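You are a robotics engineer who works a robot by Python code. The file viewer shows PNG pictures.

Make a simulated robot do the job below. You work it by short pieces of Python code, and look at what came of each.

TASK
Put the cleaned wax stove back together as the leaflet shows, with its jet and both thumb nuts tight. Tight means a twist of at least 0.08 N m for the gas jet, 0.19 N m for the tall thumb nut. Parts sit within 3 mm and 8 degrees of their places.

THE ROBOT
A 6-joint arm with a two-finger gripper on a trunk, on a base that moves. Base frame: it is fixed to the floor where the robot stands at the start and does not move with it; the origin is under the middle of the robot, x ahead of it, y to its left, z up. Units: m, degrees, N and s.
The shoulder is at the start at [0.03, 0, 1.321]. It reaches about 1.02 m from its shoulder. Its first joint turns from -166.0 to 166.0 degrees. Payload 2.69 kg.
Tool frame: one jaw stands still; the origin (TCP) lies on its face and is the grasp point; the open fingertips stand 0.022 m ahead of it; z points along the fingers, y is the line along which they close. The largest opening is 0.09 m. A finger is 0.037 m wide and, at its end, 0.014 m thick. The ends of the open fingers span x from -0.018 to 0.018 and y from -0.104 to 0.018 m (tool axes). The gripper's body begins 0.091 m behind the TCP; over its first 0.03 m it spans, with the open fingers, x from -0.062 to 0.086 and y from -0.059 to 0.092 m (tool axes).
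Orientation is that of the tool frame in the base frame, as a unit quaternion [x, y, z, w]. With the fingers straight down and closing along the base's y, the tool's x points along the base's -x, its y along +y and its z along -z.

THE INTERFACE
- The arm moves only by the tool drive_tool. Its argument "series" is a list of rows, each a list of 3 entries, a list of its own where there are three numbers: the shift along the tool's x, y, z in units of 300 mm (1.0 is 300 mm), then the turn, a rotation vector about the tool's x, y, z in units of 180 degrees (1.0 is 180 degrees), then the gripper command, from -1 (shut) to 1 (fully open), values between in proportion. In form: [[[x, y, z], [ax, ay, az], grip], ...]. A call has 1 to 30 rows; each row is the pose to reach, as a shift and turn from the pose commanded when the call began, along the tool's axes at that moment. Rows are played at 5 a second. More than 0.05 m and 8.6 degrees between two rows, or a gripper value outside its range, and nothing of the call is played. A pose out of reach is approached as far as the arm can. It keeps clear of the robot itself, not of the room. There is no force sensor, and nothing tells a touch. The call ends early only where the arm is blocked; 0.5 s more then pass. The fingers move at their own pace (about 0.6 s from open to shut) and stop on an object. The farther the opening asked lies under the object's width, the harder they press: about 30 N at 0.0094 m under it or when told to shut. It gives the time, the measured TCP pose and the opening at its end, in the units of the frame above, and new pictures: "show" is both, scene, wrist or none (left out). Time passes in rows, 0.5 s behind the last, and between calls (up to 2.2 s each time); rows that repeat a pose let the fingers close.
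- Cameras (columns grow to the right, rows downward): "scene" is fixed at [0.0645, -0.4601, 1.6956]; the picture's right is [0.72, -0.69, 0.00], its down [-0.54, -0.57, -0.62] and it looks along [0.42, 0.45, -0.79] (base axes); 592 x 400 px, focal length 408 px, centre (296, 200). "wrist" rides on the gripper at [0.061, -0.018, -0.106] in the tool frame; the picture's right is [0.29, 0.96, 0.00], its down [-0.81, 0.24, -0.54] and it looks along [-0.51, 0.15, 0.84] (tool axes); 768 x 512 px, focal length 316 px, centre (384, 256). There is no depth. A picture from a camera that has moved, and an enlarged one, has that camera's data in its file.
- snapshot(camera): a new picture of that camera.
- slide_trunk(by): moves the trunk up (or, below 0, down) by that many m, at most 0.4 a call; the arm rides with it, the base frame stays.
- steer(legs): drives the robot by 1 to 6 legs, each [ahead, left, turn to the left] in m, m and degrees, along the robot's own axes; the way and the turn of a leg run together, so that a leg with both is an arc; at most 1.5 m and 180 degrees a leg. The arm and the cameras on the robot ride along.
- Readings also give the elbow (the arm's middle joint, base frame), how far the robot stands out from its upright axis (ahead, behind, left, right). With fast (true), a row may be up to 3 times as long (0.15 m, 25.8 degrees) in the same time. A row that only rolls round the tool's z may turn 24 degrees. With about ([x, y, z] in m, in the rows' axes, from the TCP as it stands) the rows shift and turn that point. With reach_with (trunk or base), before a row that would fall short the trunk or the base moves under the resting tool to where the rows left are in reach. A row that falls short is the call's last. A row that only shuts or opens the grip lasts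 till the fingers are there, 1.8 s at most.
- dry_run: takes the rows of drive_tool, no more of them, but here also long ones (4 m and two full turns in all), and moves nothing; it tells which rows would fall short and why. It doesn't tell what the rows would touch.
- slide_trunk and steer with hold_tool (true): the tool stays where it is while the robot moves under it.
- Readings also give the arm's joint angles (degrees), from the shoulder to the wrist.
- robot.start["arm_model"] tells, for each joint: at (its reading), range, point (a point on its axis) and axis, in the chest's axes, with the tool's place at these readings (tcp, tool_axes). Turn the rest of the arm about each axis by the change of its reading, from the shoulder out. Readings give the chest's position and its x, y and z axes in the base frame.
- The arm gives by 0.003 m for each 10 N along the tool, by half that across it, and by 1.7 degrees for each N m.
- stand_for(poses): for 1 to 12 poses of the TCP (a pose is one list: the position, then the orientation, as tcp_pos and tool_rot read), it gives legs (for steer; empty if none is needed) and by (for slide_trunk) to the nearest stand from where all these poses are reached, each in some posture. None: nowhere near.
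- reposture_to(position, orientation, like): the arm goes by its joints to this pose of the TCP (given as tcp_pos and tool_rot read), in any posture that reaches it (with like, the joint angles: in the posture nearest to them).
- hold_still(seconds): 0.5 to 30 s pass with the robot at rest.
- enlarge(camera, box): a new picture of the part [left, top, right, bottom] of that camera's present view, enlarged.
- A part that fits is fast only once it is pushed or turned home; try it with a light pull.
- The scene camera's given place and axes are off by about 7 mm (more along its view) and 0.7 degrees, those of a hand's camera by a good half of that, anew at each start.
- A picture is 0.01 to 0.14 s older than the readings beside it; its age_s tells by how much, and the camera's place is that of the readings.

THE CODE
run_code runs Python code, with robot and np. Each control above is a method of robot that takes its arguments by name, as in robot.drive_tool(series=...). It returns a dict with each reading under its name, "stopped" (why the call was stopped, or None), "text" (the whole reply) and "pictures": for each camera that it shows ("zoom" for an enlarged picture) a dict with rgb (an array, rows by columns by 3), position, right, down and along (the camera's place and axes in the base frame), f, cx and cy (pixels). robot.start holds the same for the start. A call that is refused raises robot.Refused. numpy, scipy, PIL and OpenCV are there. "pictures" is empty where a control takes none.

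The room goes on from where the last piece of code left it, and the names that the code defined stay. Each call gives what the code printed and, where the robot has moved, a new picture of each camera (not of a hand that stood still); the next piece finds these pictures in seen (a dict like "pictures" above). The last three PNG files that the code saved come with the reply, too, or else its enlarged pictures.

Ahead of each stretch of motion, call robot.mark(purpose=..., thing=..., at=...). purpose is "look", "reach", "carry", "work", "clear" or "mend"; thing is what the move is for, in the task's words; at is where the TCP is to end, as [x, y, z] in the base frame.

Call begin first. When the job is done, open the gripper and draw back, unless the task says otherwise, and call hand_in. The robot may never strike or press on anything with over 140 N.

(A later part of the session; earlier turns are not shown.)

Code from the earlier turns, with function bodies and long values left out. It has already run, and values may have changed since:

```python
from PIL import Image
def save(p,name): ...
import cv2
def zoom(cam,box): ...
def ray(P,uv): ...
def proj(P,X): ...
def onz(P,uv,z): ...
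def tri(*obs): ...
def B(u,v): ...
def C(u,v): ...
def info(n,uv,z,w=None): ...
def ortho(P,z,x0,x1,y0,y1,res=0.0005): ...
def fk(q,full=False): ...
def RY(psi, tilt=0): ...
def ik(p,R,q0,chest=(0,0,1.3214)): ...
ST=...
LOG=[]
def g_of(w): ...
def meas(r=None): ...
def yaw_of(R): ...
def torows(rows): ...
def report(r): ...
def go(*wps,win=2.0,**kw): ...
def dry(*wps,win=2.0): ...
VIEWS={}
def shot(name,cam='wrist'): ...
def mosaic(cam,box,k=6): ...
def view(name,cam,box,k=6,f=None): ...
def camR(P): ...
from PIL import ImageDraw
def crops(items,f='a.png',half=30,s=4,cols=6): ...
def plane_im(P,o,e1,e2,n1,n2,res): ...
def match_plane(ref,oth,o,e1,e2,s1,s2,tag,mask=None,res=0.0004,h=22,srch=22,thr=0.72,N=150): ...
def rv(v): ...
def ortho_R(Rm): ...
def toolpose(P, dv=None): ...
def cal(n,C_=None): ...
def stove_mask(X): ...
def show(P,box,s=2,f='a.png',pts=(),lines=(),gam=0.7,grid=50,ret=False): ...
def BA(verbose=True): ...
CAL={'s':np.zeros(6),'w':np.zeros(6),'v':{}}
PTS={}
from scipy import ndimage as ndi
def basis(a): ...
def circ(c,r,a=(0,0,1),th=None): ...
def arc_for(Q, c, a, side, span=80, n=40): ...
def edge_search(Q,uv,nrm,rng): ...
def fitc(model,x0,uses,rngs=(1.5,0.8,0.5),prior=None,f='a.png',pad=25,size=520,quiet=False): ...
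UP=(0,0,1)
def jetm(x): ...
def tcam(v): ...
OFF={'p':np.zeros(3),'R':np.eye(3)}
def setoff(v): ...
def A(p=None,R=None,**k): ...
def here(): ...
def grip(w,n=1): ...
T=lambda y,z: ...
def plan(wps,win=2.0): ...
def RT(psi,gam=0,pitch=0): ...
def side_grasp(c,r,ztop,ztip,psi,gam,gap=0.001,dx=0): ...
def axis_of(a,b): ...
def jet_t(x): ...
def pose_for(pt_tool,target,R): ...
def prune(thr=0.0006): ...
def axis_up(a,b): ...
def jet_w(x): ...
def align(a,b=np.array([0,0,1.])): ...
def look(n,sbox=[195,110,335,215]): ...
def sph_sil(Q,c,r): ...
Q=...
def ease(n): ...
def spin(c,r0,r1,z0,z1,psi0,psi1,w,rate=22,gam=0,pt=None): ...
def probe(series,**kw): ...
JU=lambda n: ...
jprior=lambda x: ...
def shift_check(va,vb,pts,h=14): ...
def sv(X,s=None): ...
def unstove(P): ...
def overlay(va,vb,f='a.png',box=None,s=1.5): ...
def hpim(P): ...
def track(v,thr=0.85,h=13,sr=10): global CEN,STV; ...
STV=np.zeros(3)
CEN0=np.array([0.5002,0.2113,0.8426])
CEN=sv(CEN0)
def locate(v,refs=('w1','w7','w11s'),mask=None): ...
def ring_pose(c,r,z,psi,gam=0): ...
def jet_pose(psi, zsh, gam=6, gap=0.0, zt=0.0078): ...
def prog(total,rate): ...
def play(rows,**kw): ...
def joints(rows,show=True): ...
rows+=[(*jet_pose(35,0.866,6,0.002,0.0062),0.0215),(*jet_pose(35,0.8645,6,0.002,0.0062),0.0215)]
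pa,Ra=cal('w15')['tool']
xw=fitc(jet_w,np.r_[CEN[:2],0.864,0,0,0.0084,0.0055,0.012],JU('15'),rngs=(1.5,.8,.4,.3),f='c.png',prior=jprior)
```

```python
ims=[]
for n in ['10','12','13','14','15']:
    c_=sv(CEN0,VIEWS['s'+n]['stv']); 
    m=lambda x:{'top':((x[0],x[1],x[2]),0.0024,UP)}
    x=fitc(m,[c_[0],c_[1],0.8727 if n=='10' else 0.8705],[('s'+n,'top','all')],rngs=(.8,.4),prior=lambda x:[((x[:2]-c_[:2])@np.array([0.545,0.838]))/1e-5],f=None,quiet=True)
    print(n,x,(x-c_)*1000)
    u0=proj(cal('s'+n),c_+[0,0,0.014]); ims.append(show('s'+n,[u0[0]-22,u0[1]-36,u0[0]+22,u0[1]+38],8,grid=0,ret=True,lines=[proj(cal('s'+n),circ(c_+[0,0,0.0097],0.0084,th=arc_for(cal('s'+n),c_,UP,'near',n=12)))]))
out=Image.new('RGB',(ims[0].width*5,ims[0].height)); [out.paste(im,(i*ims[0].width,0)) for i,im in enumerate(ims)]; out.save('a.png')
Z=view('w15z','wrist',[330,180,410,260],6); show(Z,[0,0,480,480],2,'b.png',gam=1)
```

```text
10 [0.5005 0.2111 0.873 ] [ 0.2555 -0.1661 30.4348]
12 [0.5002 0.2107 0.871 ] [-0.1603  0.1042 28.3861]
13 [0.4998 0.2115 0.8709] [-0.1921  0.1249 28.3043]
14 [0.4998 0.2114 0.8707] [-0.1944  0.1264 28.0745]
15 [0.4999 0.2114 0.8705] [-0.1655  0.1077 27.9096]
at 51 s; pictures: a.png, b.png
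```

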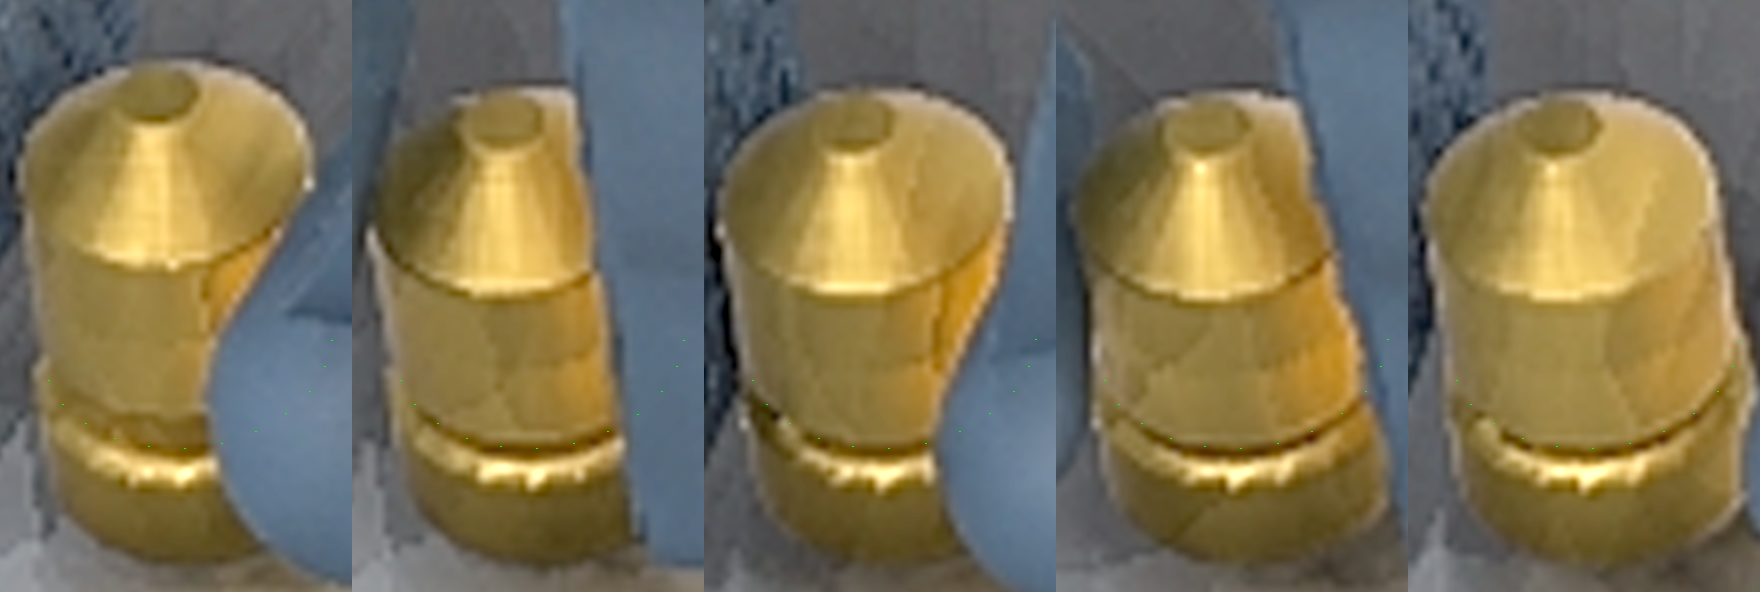

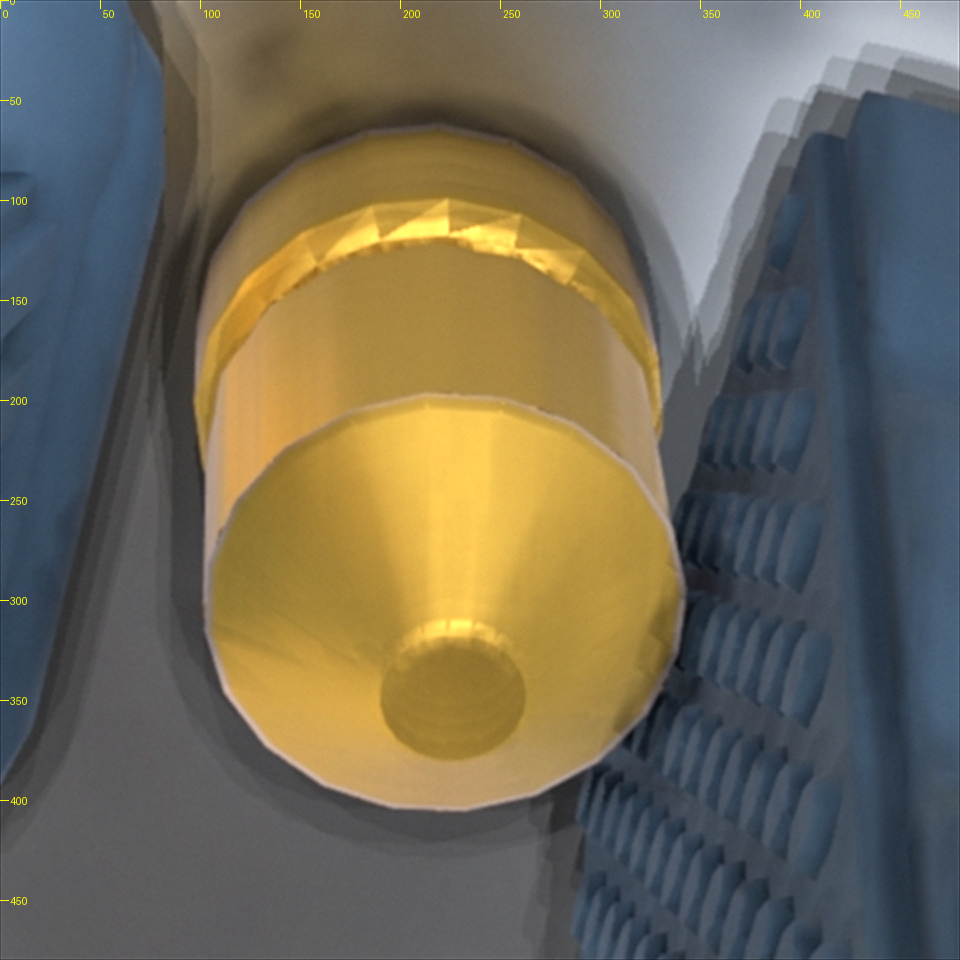

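```python
def jet_h(n):
    c_=sv(CEN0,VIEWS['s'+n]['stv'])
    x=fitc(lambda x:{'top':((x[0],x[1],x[2]),0.0024,UP)},[c_[0],c_[1],0.8698],[('s'+n,'top','all')],rngs=(1.,.6,.4),prior=lambda x:[((x[:2]-c_[:2])@np.array([0.545,0.838]))/1e-5],f=None,quiet=True)
    print('jet top over stove mm %.2f'%((x[2]-c_[2])*1000))
    u0=proj(cal('s'+n),c_+[0,0,0.014]); show('s'+n,[u0[0]-50,u0[1]-40,u0[0]+50,u0[1]+40],8,'a.png',grid=10)
OFF['p']=np.array([-0.0002,-0.0011,0.0012]); OFF['R']=rv(np.radians([0.05,-0.3,0.1]))
robot.mark(purpose='work',thing='gas jet',at=list(jet_pose(-123,0.8645,6,0,0.0062)[0]))
rows=[(*jet_pose(35,0.8648,6,0.0007,0.0062),0.017),(*jet_pose(35,0.8648,6,0,0.0062),0.0115),(*jet_pose(35,0.8648,6,0,0.0062),0.0115)]
rows+=[(*jet_pose(35-158*s,0.8648-0.0004*s,6,0,0.0062),0.0115) for s in prog(158,8.3)]
Q=joints(rows); assert Q[:,6].max()<171
play(rows)
look('16'); track('s16'); jet_h('16'); locate('w16')
```

```text
24 rows; q min [-26.  63.   0. 101. -27.   6. -32.] max [-22.  64.   0. 105.  27.  17. 172.] end [-26.  64.   0. 103. -24.  12. 172.] max step [ 0.  0.  0.  0.  8.  1. 16.] err 2.9
Traceback (most recent call last):
  File "code54", line 10, in <module>
    Q=joints(rows); assert Q[:,6].max()<171
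                           ^^^^^^^^^^^^^^^^
AssertionError
at 51 s; pictures: none, as the robot has not moved
```

```python
rows=rows[:3]+[(*jet_pose(35-152*s,0.8648-0.0004*s,6,0,0.0062),0.0115) for s in prog(152,8.3)]
Q=joints(rows); assert Q[:,6].max()<171
play(rows)
look('16'); track('s16'); jet_h('16'); locate('w16')
```

```text
23 rows; q min [-26.  63.   0. 101. -27.   6. -32.] max [-22.  64.   0. 105.  27.  17. 170.] end [-26.  64.   0. 104. -27.  11. 170.] max step [ 0.  0.  0.  0.  8.  1. 16.] err 0.0
t 55.8 tcp [0.5048 0.2079 0.8707] yaw -117.0 open 0.0165 | meas-cmd mm [-2.  -1.2  1.3] deg [0.33 0.05 0.09] q [-25.6, 63.4, 0.0, 104.0, -26.8, 10.0, 168.7] 
stove shift mm [-0.2  -0.06] turn deg 0.02 88 feat, res 0.09
jet top over stove mm 27.63
w16 23 pts, med res mm 0.02 dv [ 1.13 -0.16 -0.3 ] tool [0.5065 0.2078 0.871 ]
OFF [-0.32 -1.33  1.61] [0.25 0.02 0.23]
at 56 s; pictures: scene, wrist, a.png
```

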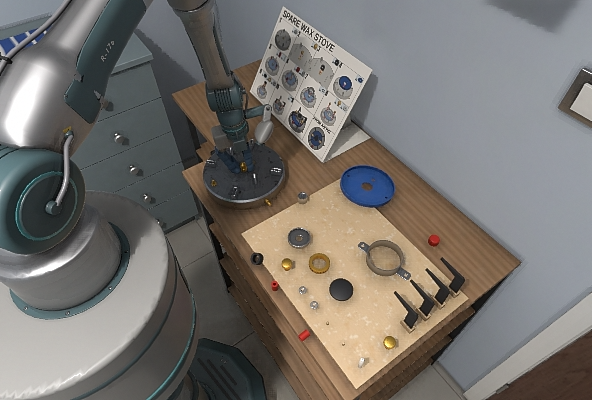

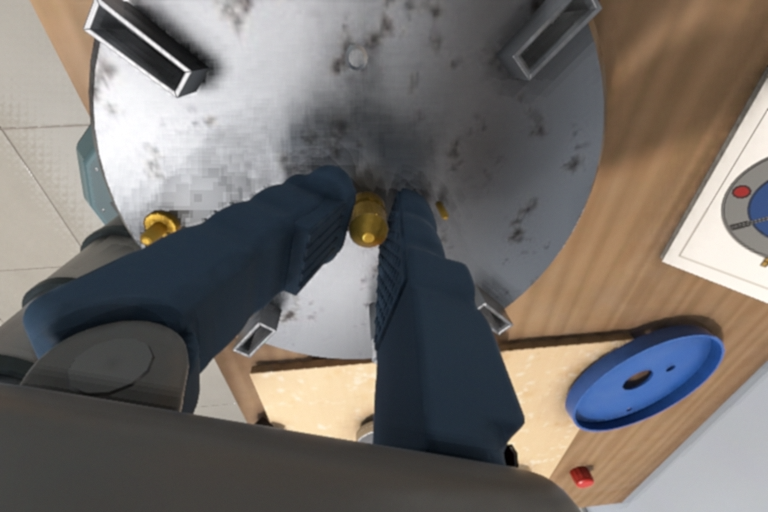

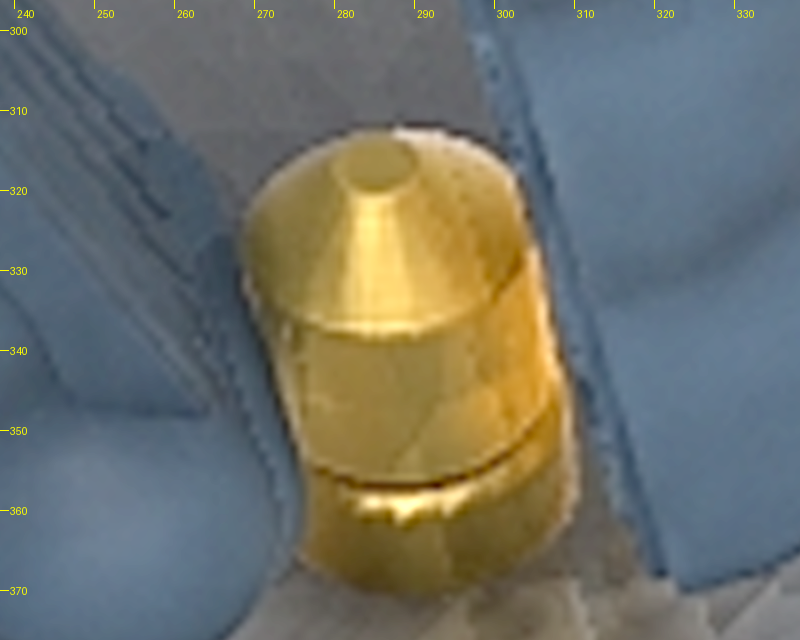

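```python
OFF['p']=np.array([-0.0002,-0.0012,0.0013]); OFF['R']=rv(np.radians([0.1,-0.2,0.1]))
robot.mark(purpose='work',thing='gas jet',at=list(ring_pose(CEN,0.008,0.872,-140)[0]))
rows=[(ST['p'],ST['R'],0.0215),(*ring_pose(CEN,0.0100,0.8745,-114,1.5),0.0215)]
rows+=[(*ring_pose(CEN,0.0102,0.8750,-112),0.0215)]+spin(CEN,0.0102,0.0102,0.875,0.875,-112,185,0.0215,rate=10.8)
rows+=[(*ring_pose(CEN,0.0095,0.8725,185),0.0215),(*ring_pose(CEN,0.0088,0.8722,185),0.017),(*ring_pose(CEN,0.0083,0.8722,185),0.0125),(*ring_pose(CEN,0.0083,0.8722,185),0.0125)]
rows+=spin(CEN,0.0083,0.0083,0.8722,0.8712,185,-140,0.0125,rate=12.5)
Q=joints(rows); assert np.abs(Q[:,6]).max()<170
n1=len(rows)-28
play(rows[:n1]); view('w17a','wrist',[330,180,410,260],6); play(rows[n1:])
look('17'); track('s17'); jet_h('17'); locate('w17'); view('w17b','wrist',[330,180,410,260],6)
Image.fromarray(np.hstack([VIEWS['w17a']['rgb'],VIEWS['w17b']['rgb']])).save('b.png')
```

```text
64 rows; q min [ -26.   63.    0.  100.  -27.   11. -161.] max [-23.  64.   0. 104.  -0.  16. 169.] end [-23.  64.   0. 101.  -0.  15. 164.] max step [ 2.  0.  0.  2. 22.  4. 26.] err 0.0
t 60.5 tcp [0.4913 0.2174 0.8762] yaw 41.9 open 0.0212 | meas-cmd mm [-2.1 -2.6  2.5] deg [ 0.31 -0.12  0.19] q [-25.1, 62.9, 0.0, 103.5, 0.5, 13.3, -17.3] 
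t 69.6 tcp [0.4994 0.2018 0.8718] yaw -175.1 open 0.0163 | meas-cmd mm [-1.5 -2.4  0.9] deg [-0.24 -0.33  0.03] q [-23.5, 63.4, 0.0, 102.9, -2.0, 13.5, -159.5] 
t 75.6 tcp [0.509  0.2031 0.8727] yaw -140.0 open 0.013 | meas-cmd mm [ 3.5 -3.   2.8] deg [ 0.19 -0.78  0.09] q [-23.2, 63.6, 0.0, 101.8, -0.8, 13.9, 164.0] 
stove: too few features 2
jet top over stove mm 27.47
few points 0
OFF [ 2.95 -2.36  3.01] [ 0.16 -0.72  0.07]
at 76 s; pictures: scene, wrist, a.png, b.png
```

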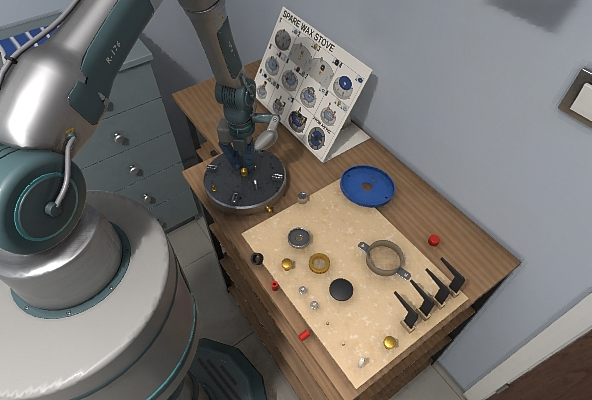

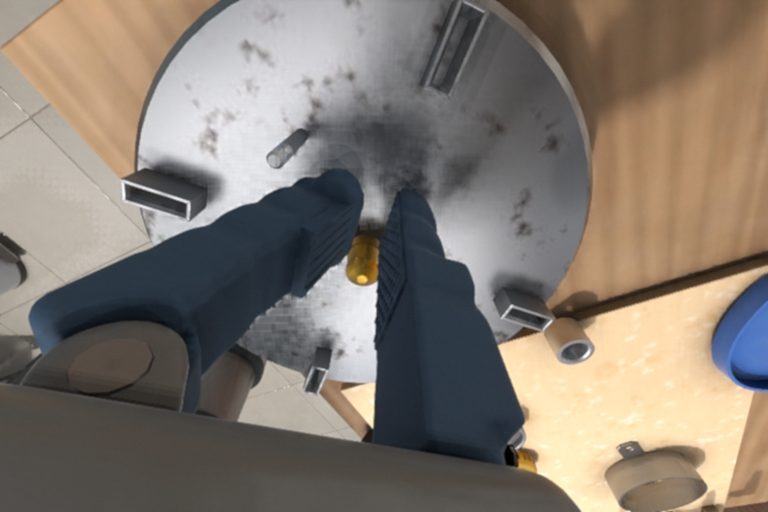

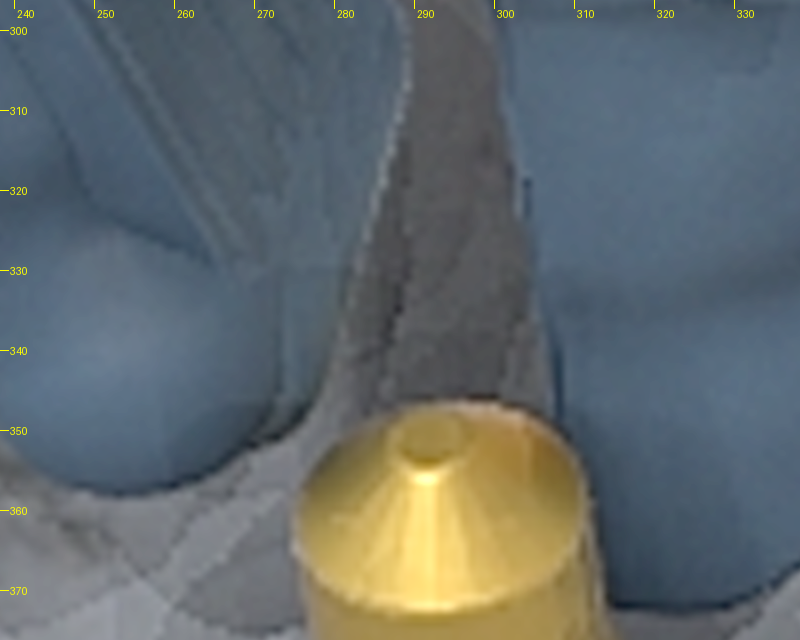

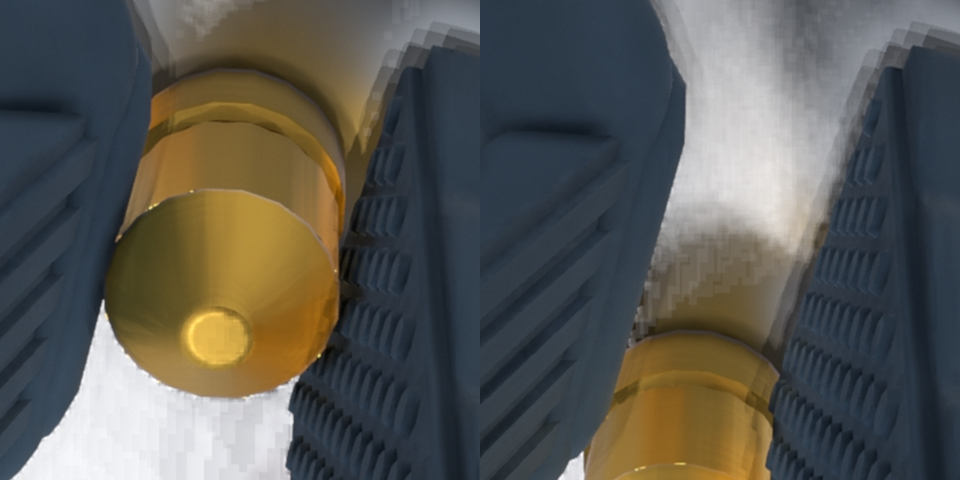

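```python
def retrack(v,guess):
    global STV
    best=None
    import io,contextlib
    STV=np.array(guess,float); track(v,thr=0.8,sr=24); track(v,thr=0.8)
c=cal('s17'); jt=onz(c,(291.5,351.5),CEN0[2]+0.027); print(jt)
save(VIEWS['s17'],'a.png')
retrack('s17',[jt[0]-CEN0[0],jt[1]-CEN0[1],0])
locate('w17'); pa,Ra=cal('w17')['tool']
print('centre in tool',Ra.T@(CEN+[0,0,0.021]-pa),'pin',Ra.T@(sv(PTS['pin'])-pa))
jet_h('17'); save(VIEWS['s17'],'b.png')
```

```text
[0.4885 0.1927 0.8696]
stove shift mm [-11.04 -18.17] turn deg -1.27 96 feat, res 0.13
stove shift mm [-11.04 -18.16] turn deg -1.27 95 feat, res 0.12
w17 36 pts, med res mm 0.04 dv [ 1.23  0.99 -0.45] tool [0.5097 0.2047 0.8725]
OFF [ 4.21 -1.39  2.56] [ 0.18 -0.69  0.07]
centre in tool [-0.0233 -0.0044  0.0087] pin [-0.0007  0.0219  0.0151]
jet top over stove mm 26.80
at 76 s; pictures: a.png, b.png
```

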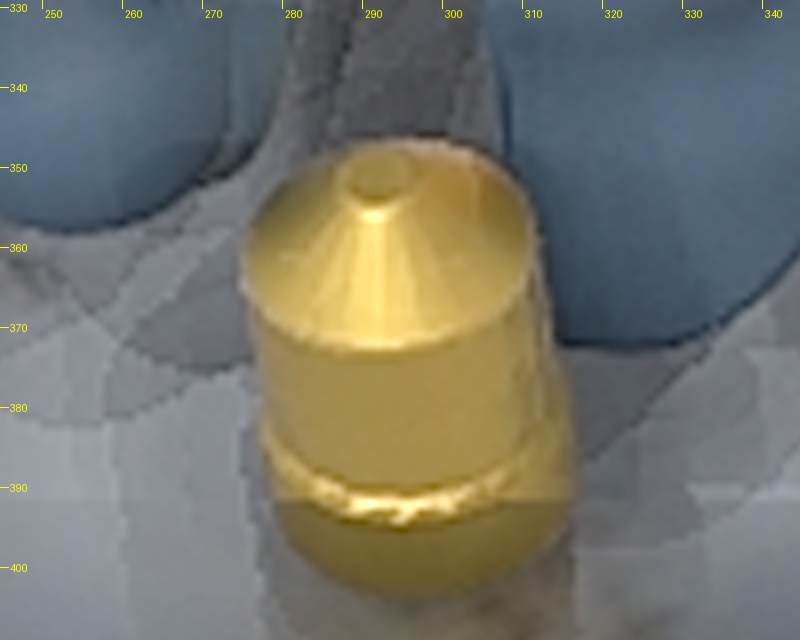

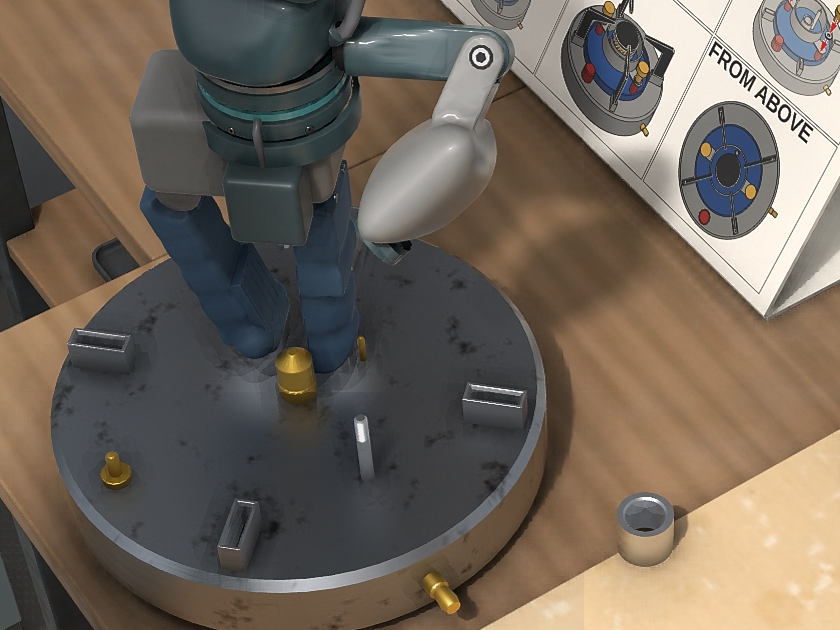

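```python
OFF['p']=np.array([-0.0002,-0.0012,0.0013]); OFF['R']=rv(np.radians([0.1,-0.2,0.1]))
tgt=jet_pose(-85,0.8638,6,0.002,0.0062)
robot.mark(purpose='mend',thing='gas jet',at=list(tgt[0]))
ST['w']=0.023
rows=plan([A(pa+[0.001,0.0005,0.001],w=0.023,n=1),A(pa+[0.001,0.001,0.022],v=0.012),dict(p=tgt[0]+[0,0,0.022],R=tgt[1],v=0.02),dict(p=tgt[0],v=0.008)],win=1.5)
joints(rows); play(rows)
look('18'); track('s18'); jet_h('18'); locate('w18'); view('w18z','wrist',[330,180,410,260],6); show('w18z',[0,0,480,480],2,'b.png',gam=0.8)
pa,Ra=cal('w18')['tool']; print('centre in tool',Ra.T@(CEN+[0,0,0.0212]-pa))
```

```text
14 rows; q min [-24.  60.   0. 101. -26.   5. 129.] max [-23.  64.   0. 109.  -0.  17. 164.] end [-23.  63.   0. 108. -26.   5. 134.] max step [0. 1. 0. 1. 3. 2. 5.] err 0.0
t 79.2 tcp [0.4977 0.1916 0.8702] yaw -85.1 open 0.0227 | meas-cmd mm [-1.  -3.6  1.5] deg [ 0.39  0.22 -0.02] q [-23.1, 62.6, 0.0, 107.9, -22.5, 4.1, 130.7] 
stove shift mm [-11.28 -18.18] turn deg -1.27 75 feat, res 0.12
jet top over stove mm 26.78
w18 27 pts, med res mm 0.07 dv [ 0.62  0.79 -0.03] tool [0.4981 0.1937 0.8701]
OFF [-0.53 -1.41  1.4 ] [0.32 0.16 0.02]
centre in tool [ 0.0001 -0.0098  0.0053]
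at 79 s; pictures: scene, wrist, a.png, b.png
```

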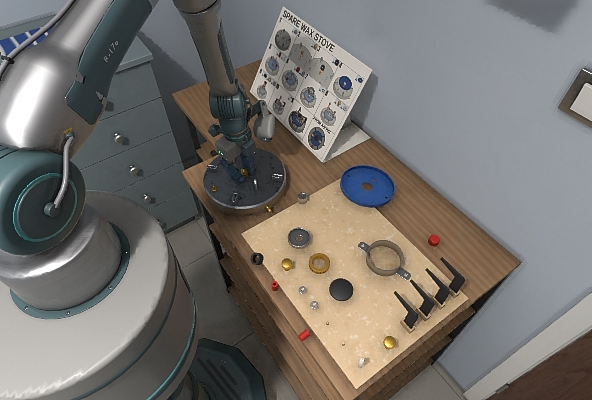

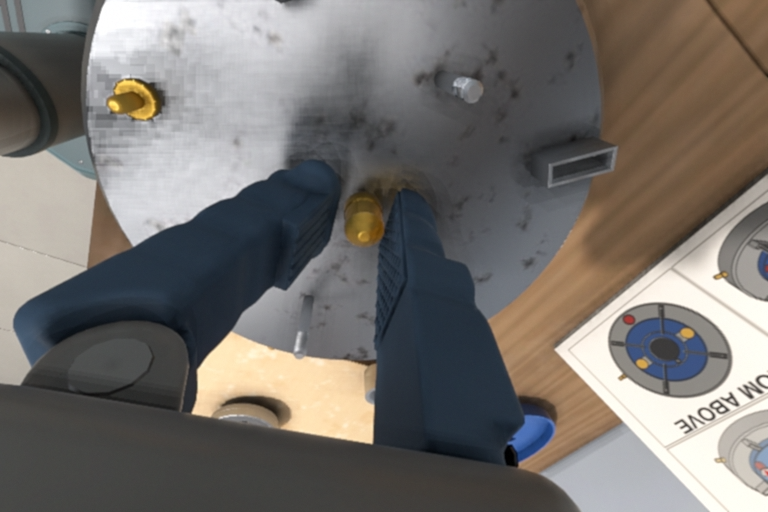

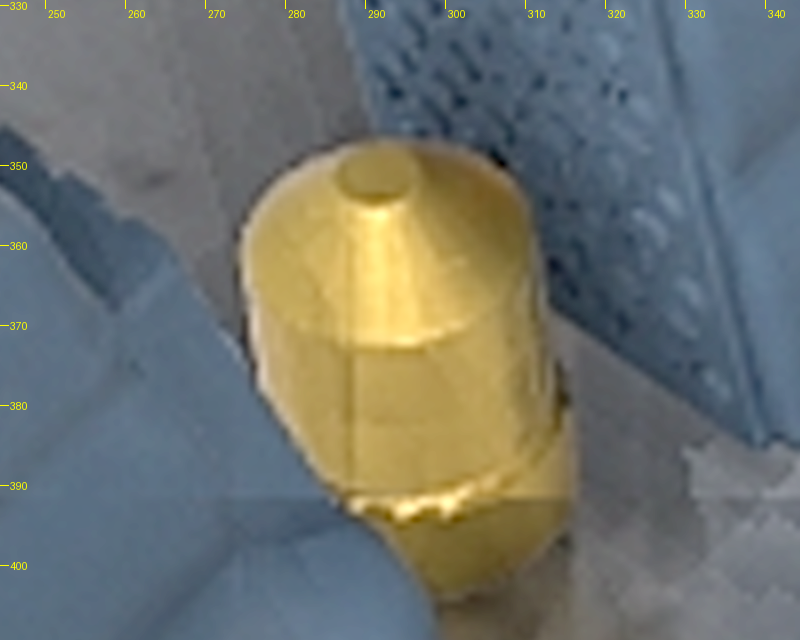

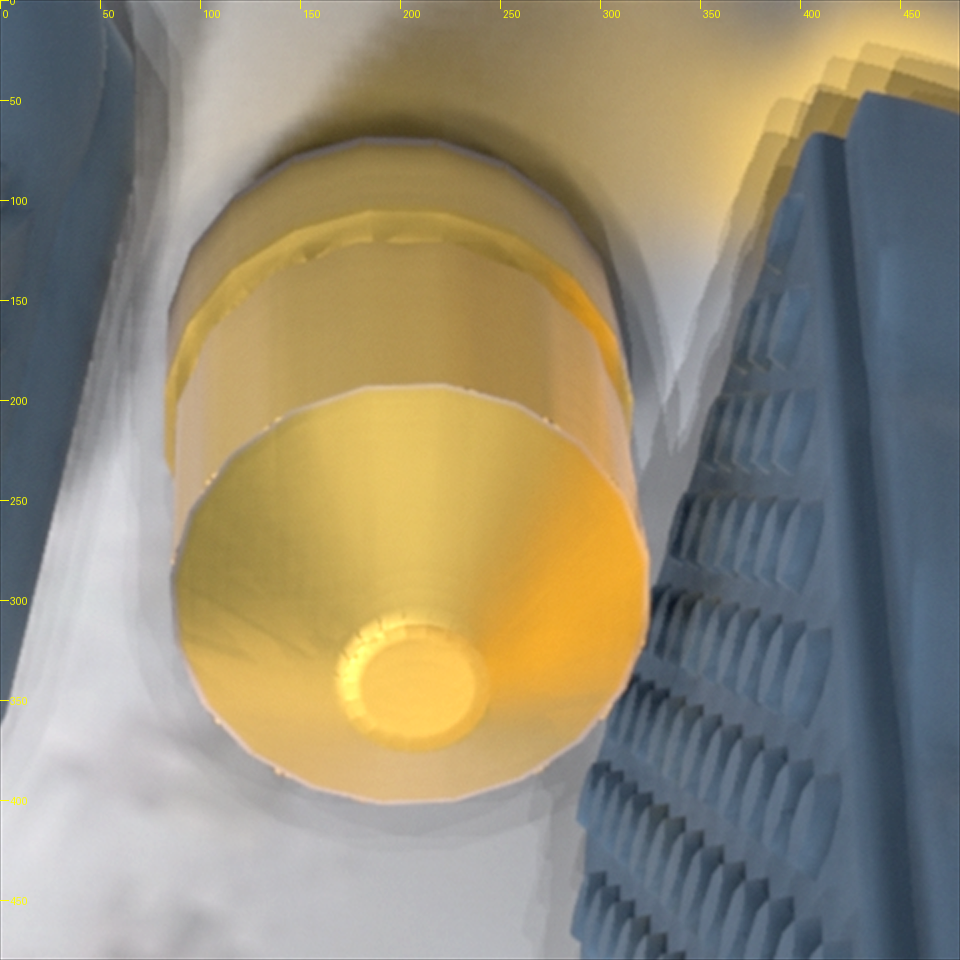

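```python
def facet(v,base,c,r,Ns=(16,18,20,24),rng=0.4,side='all'):
    CAL['v'][v]=CAL['v'].get(base,np.zeros(6)); Q=cal(v)
    x=fitc(lambda x:{'c':((x[0],x[1],c[2]),x[2],UP)},[c[0],c[1],r],[(v,'c',side)],rngs=(1.,.5,.3),f=None,quiet=True)
    th=np.linspace(0,2*np.pi,360,endpoint=False); cc=np.array([x[0],x[1],c[2]])
    P_=lambda rr:proj(Q,cc+rr*np.stack([np.cos(th),np.sin(th),0*th],1))
    uv=P_(x[2]); dv=P_(x[2]+0.001)-uv; sc=np.linalg.norm(dv,axis=1); nr=dv/sc[:,None]
    e,g=edge_search(Q,uv,nr,rng*sc.mean()); d=((e-uv)*nr).sum(1)/sc; d-=ndi.median_filter(d,41,mode='wrap'); d=np.clip(d,-rng/2,rng/2); w=np.clip(g/np.median(g),0,1)
    for N in Ns:
        z=(d*w*np.exp(1j*N*th)).sum()/w.sum(); print('N',N,'amp %.3f'%(2*abs(z)),'phase on stove %.1f'%((np.degrees(np.angle(z))/N-np.degrees(STV[2]))%(360/N)),end=' | ')
    print(x)
facet('w18z','w18',CEN+[0,0,0.0212],0.0084)
def roll_about(p,R,pt,ang,dz=0):
    R2=R@rv([0,0,np.radians(ang)]); return p+R@np.array(pt)-R2@np.array(pt)+[0,0,dz],R2
robot.mark(purpose='work',thing='gas jet',at=list(pa))
p1=ST['p']-ST['R'][:,1]*0.0012; p2=ST['p']-ST['R'][:,1]*0.0019; R1=ST['R']
rows=[(p1,R1,0.0185),(p2,R1,0.013),(p2,R1,0.007)]
play(rows); look('19'); track('s19'); locate('w19')
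play([(*roll_about(p2,R1,[0,-0.0079,0.005],26*s),0.007) for s in prog(26,6)])
look('20'); track('s20'); jet_h('20'); locate('w20'); view('w20z','wrist',[330,180,410,260],6); show('w20z',[0,0,480,480],2,'b.png',gam=0.8)
facet('w20z','w20',CEN+[0,0,0.0212],0.0084)
pa,Ra=cal('w20')['tool']; print('centre in tool',Ra.T@(CEN+[0,0,0.0212]-pa))
```

```text
N 16 amp 0.024 phase on stove 11.9 | N 18 amp 0.018 phase on stove 17.2 | N 20 amp 0.008 phase on stove 15.0 | N 24 amp 0.006 phase on stove 14.1 | [0.4887 0.1936 0.0084]
t 80.4 tcp [0.4956 0.1939 0.8701] yaw -85.0 open 0.0153 | meas-cmd mm [-1.2 -1.1  1.6] deg [ 0.08 -0.13  0.13] q [-23.3, 62.7, 0.0, 108.2, -28.2, 3.9, 136.4] 
stove shift mm [-10.86 -18.2 ] turn deg -1.27 79 feat, res 0.13
w19 28 pts, med res mm 0.05 dv [ 0.41  0.14 -0.16] tool [0.4963 0.1941 0.8696]
OFF [-0.5  -0.91  1.11] [ 0.08 -0.14  0.18]
t 82.1 tcp [0.4952 0.1889 0.8693] yaw -110.9 open 0.0153 | meas-cmd mm [-1.1 -2.6  0.9] deg [-0.03 -0.07  0.29] q [-23.1, 62.6, 0.0, 108.5, -30.6, 3.7, 164.3] 
stove shift mm [-10.88 -18.24] turn deg -1.27 82 feat, res 0.16
jet top over stove mm 26.80
w20 31 pts, med res mm 0.04 dv [0.91 0.6  0.85] tool [0.4959 0.1905 0.8695]
OFF [-0.36 -0.96  1.11] [-0.   -0.06  0.32]
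N 16 amp 0.024 phase on stove 2.4 | N 18 amp 0.007 phase on stove 0.2 | N 20 amp 0.028 phase on stove 4.7 | N 24 amp 0.010 phase on stove 6.7 | [0.4892 0.1937 0.0084]
centre in tool [-0.0002 -0.0076  0.005 ]
at 82 s; pictures: scene, wrist, a.png, b.png
```

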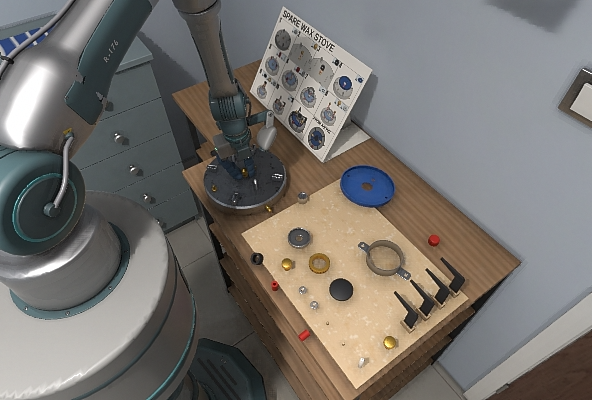

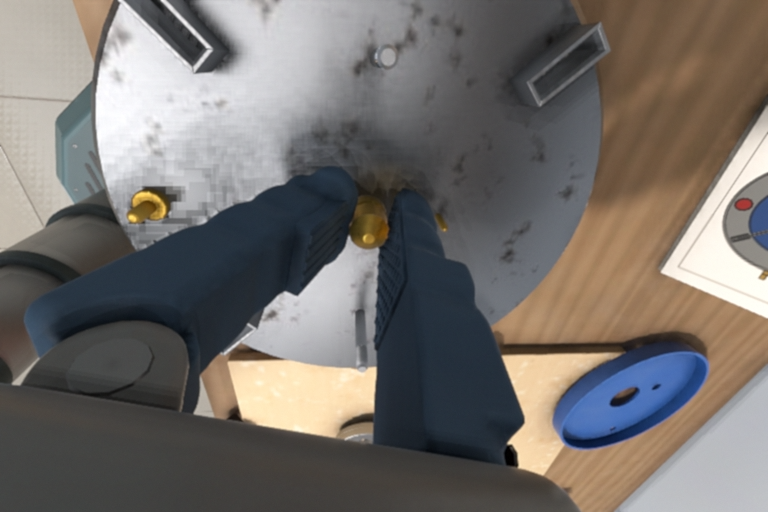

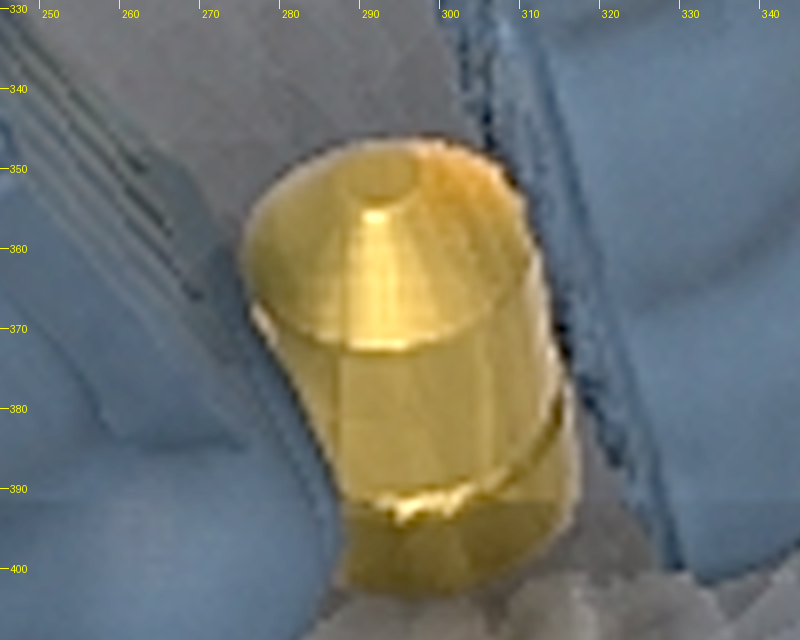

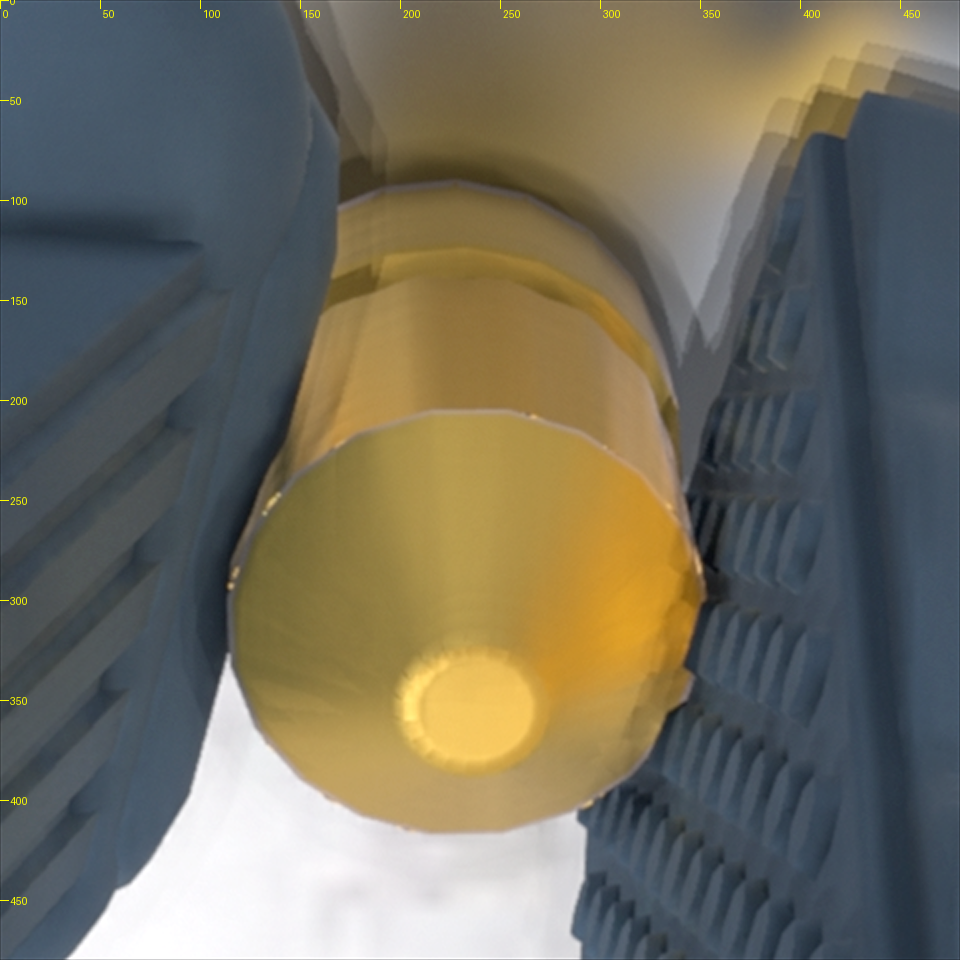

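```python
def unwrap(v,c,r0,r1,n=1440,m=120):
    Q=cal(v); th=np.linspace(0,2*np.pi,n,endpoint=False)+VIEWS[v].get('stv',STV)[2]; rr=np.linspace(r0,r1,m)
    X=np.array(c)+rr[:,None,None]*np.stack([np.cos(th),np.sin(th),0*th],1)[None]
    uv=proj(Q,X).astype(np.float32); im=cv2.remap(Q['rgb'],uv[...,0],uv[...,1],cv2.INTER_CUBIC).astype(float)
    return (np.clip(im/np.percentile(im,99),0,1)*255).astype(np.uint8)
def ruler(im,step=10):
    im=Image.fromarray(im); d=ImageDraw.Draw(im)
    for a in range(0,360,step): x=a*im.width/360; d.line([(x,0),(x,6)],fill=(255,0,0)); d.text((x+1,6),str(a),fill=(255,0,0))
    return np.array(im)
z=CEN[2]+0.0212
Image.fromarray(np.vstack([ruler(unwrap('w18z',(0.4887,0.1936,z),0.0076,0.0092,1800,200)),ruler(unwrap('w20z',(0.4892,0.1937,z),0.0076,0.0092,1800,200))])).save('a.png')
```

```text
at 82 s; pictures: a.png
```

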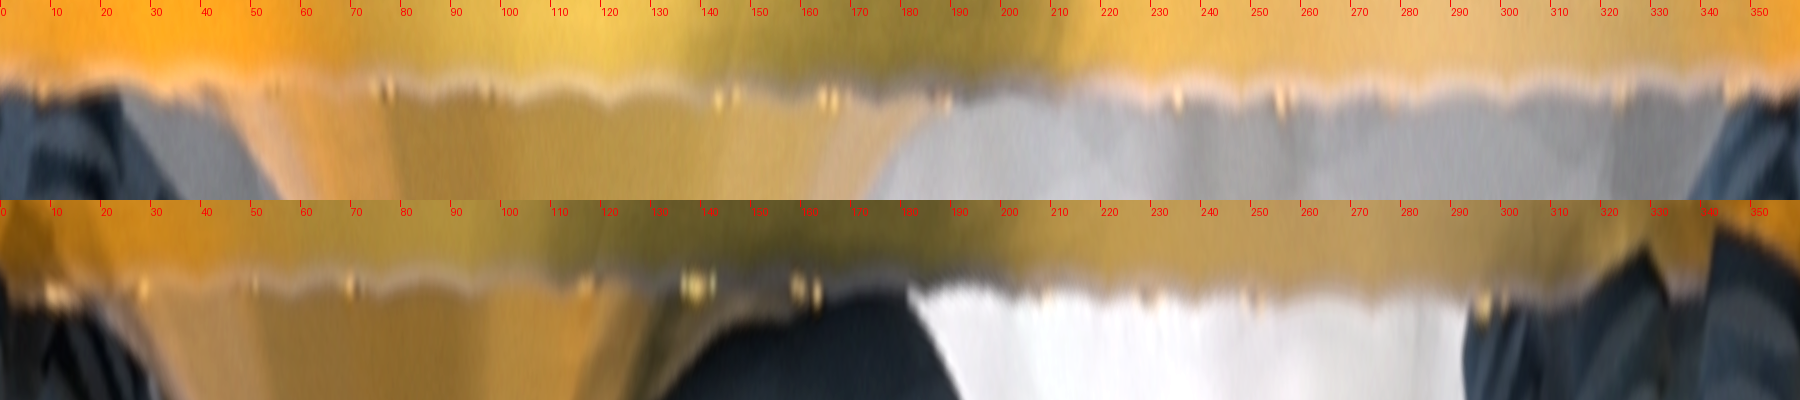

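```python
play([(*roll_about(p2,R1,[0,-0.0079,0.005],a),0.007) for a in (28.5,31,32.5)])
look('21'); track('s21'); locate('w21'); view('w21z','wrist',[330,180,410,260],6); CAL['v']['w21z']=CAL['v']['w21']
x=fitc(lambda x:{'c':((x[0],x[1],z),x[2],UP)},[CEN[0],CEN[1],0.0084],[('w21z','c','all')],rngs=(1.,.5,.3),f=None)
Image.fromarray(np.vstack([ruler(unwrap('w18z',(0.4887,0.1936,z),0.0076,0.0092,1800,200)),ruler(unwrap('w20z',(0.4892,0.1937,z),0.0076,0.0092,1800,200)),ruler(unwrap('w21z',(x[0],x[1],z),0.0076,0.0092,1800,200))])).save('a.png')
```

```text
t 83.0 tcp [0.4955 0.1887 0.8688] yaw -117.5 open 0.0153 | meas-cmd mm [-0.4 -2.   0.4] deg [-0.06  0.1   0.17] q [-23.0, 62.6, 0.0, 108.4, -31.1, 3.9, 171.4] 
stove shift mm [-10.87 -18.23] turn deg -1.27 84 feat, res 0.15
w21 29 pts, med res mm 0.04 dv [-0.07  0.51  0.52] tool [0.4958 0.1897 0.8694]
OFF [-0.18 -0.98  1.07] [-0.08 -0.05  0.24]
fit [0.4894 0.1937 0.0084] med res mm 0.028
at 83 s; pictures: scene, wrist, a.png
```

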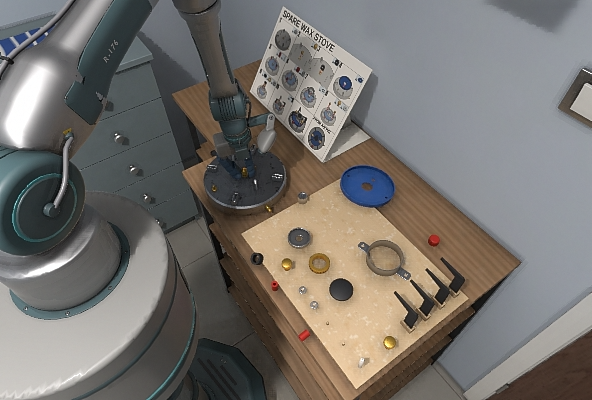

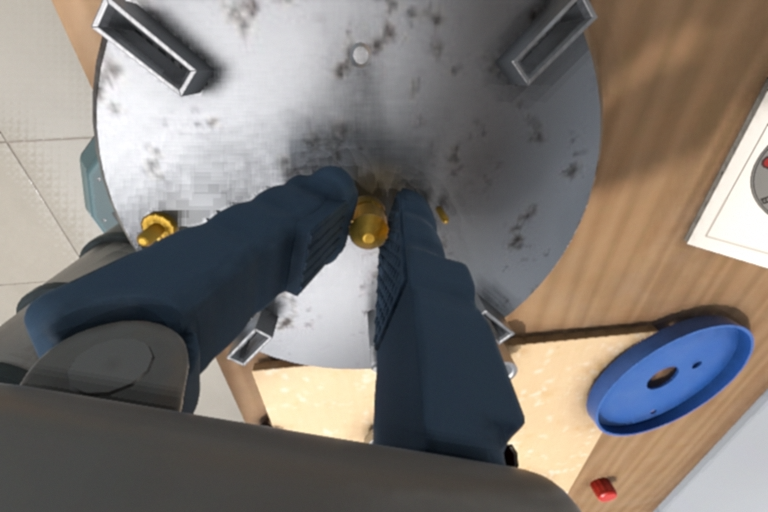

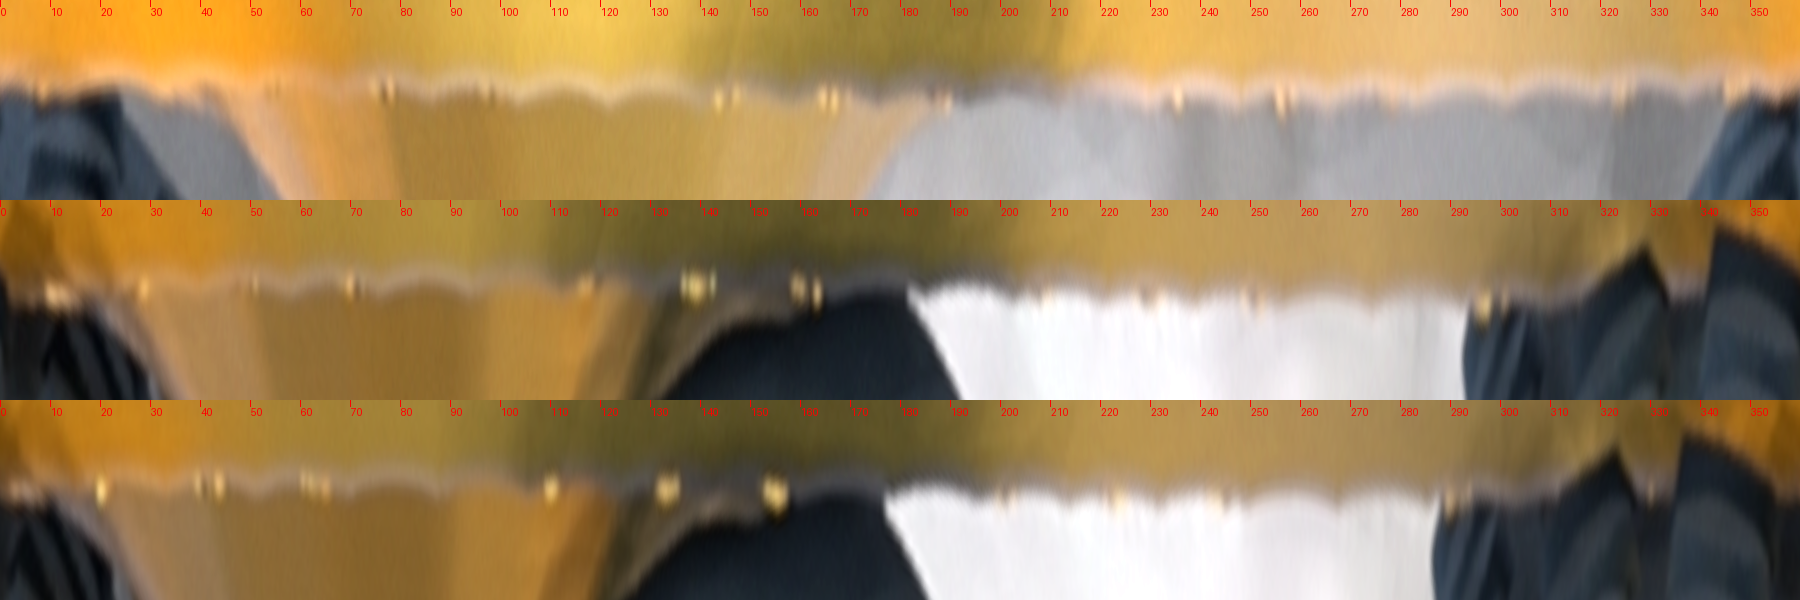

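```python
OFF['p']=np.array([-0.0002,-0.0012,0.0012]); OFF['R']=rv(np.radians([0.05,-0.15,0.15]))
robot.mark(purpose='work',thing='gas jet',at=list(jet_pose(-25,0.8638,6,0,0.0062)[0]))
rows=[(ST['p'],ST['R'],0.0215),(*jet_pose(-113,0.866,4,0.0015,0.0062),0.0215)]
rows+=[(*jet_pose(-113+145*s,0.8675,6*max(0,min(1,(s-0.5)/0.4)) +4*max(0,1-s/0.15),0.002,0.0062),0.0215) for s in prog(145,8.0)]
rows+=[(*jet_pose(32,0.865,6,0.0018,0.0062),0.0215),(*jet_pose(32,0.8636,6,0.0012,0.0062),0.0215),(*jet_pose(32,0.8636,6,0.0005,0.0062),0.0175),(*jet_pose(32,0.8636,6,-0.0003,0.0062),0.013),(*jet_pose(32,0.8636,6,-0.0003,0.0062),0.007)]
joints(rows); play(rows)
UW=[]
def jet_check(n):
    look(n); track('s'+n); jet_h(n); locate('w'+n); v='w'+n+'z'; view(v,'wrist',[330,180,410,260],6); CAL['v'][v]=CAL['v']['w'+n]; VIEWS[v]['stv']=STV.copy()
    x=fitc(lambda x:{'c':((x[0],x[1],z),x[2],UP)},[CEN[0],CEN[1],0.0084],[(v,'c','all')],rngs=(1.,.5,.3),f=None,quiet=True)
    UW.append(ruler(unwrap(v,(x[0],x[1],z),0.0076,0.0092,1800,160))); Image.fromarray(np.vstack(UW[-4:])).save('b.png')
    pa,Ra=cal('w'+n)['tool']; print('centre in tool',Ra.T@(CEN+[0,0,0.0212]-pa))
jet_check('22')
play([(*jet_pose(32-57*s,0.8636,6,-0.0003,0.0062),0.007) for s in prog(57,7)])
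jet_check('23')
```

```text
27 rows; q min [-23.  63.   0. 103. -28.   4. -34.] max [-21.  63.   0. 108.  26.  15. 168.] end [-21.  63.   0. 104.  23.  15. -34.] max step [ 0.  0.  0.  2.  9.  5. 15.] err 0.0
t 89.6 tcp [0.4845 0.1981 0.8703] yaw 31.9 open 0.0154 | meas-cmd mm [-1.3 -2.2  1.7] deg [-0.08 -0.23  0.01] q [-20.8, 63.3, 0.0, 104.8, 24.4, 14.0, -34.9] 
stove shift mm [-10.89 -18.18] turn deg -1.27 73 feat, res 0.13
jet top over stove mm 26.58
w22 77 pts, med res mm 0.08 dv [-0.41  0.77  0.07] tool [0.4848 0.1989 0.87  ]
OFF [-0.98 -1.32  1.41] [-0.12 -0.19  0.05]
centre in tool [-0.0007 -0.0079  0.0054]
t 91.9 tcp [0.4912 0.1984 0.8699] yaw -24.7 open 0.0154 | meas-cmd mm [-2.1 -2.4  1.5] deg [-0.37 -0.23  0.31] q [-21.4, 62.8, 0.0, 107.6, 38.2, 6.5, 8.2] 
stove shift mm [-10.88 -18.19] turn deg -1.28 93 feat, res 0.11
jet top over stove mm 26.95
w23 57 pts, med res mm 0.05 dv [ 0.14  1.1  -0.38] tool [0.4915 0.1999 0.8698]
OFF [-1.76 -0.91  1.45] [-0.18 -0.26  0.43]
centre in tool [-0.0008 -0.0077  0.0052]
at 92 s; pictures: scene, wrist, a.png, b.png
```

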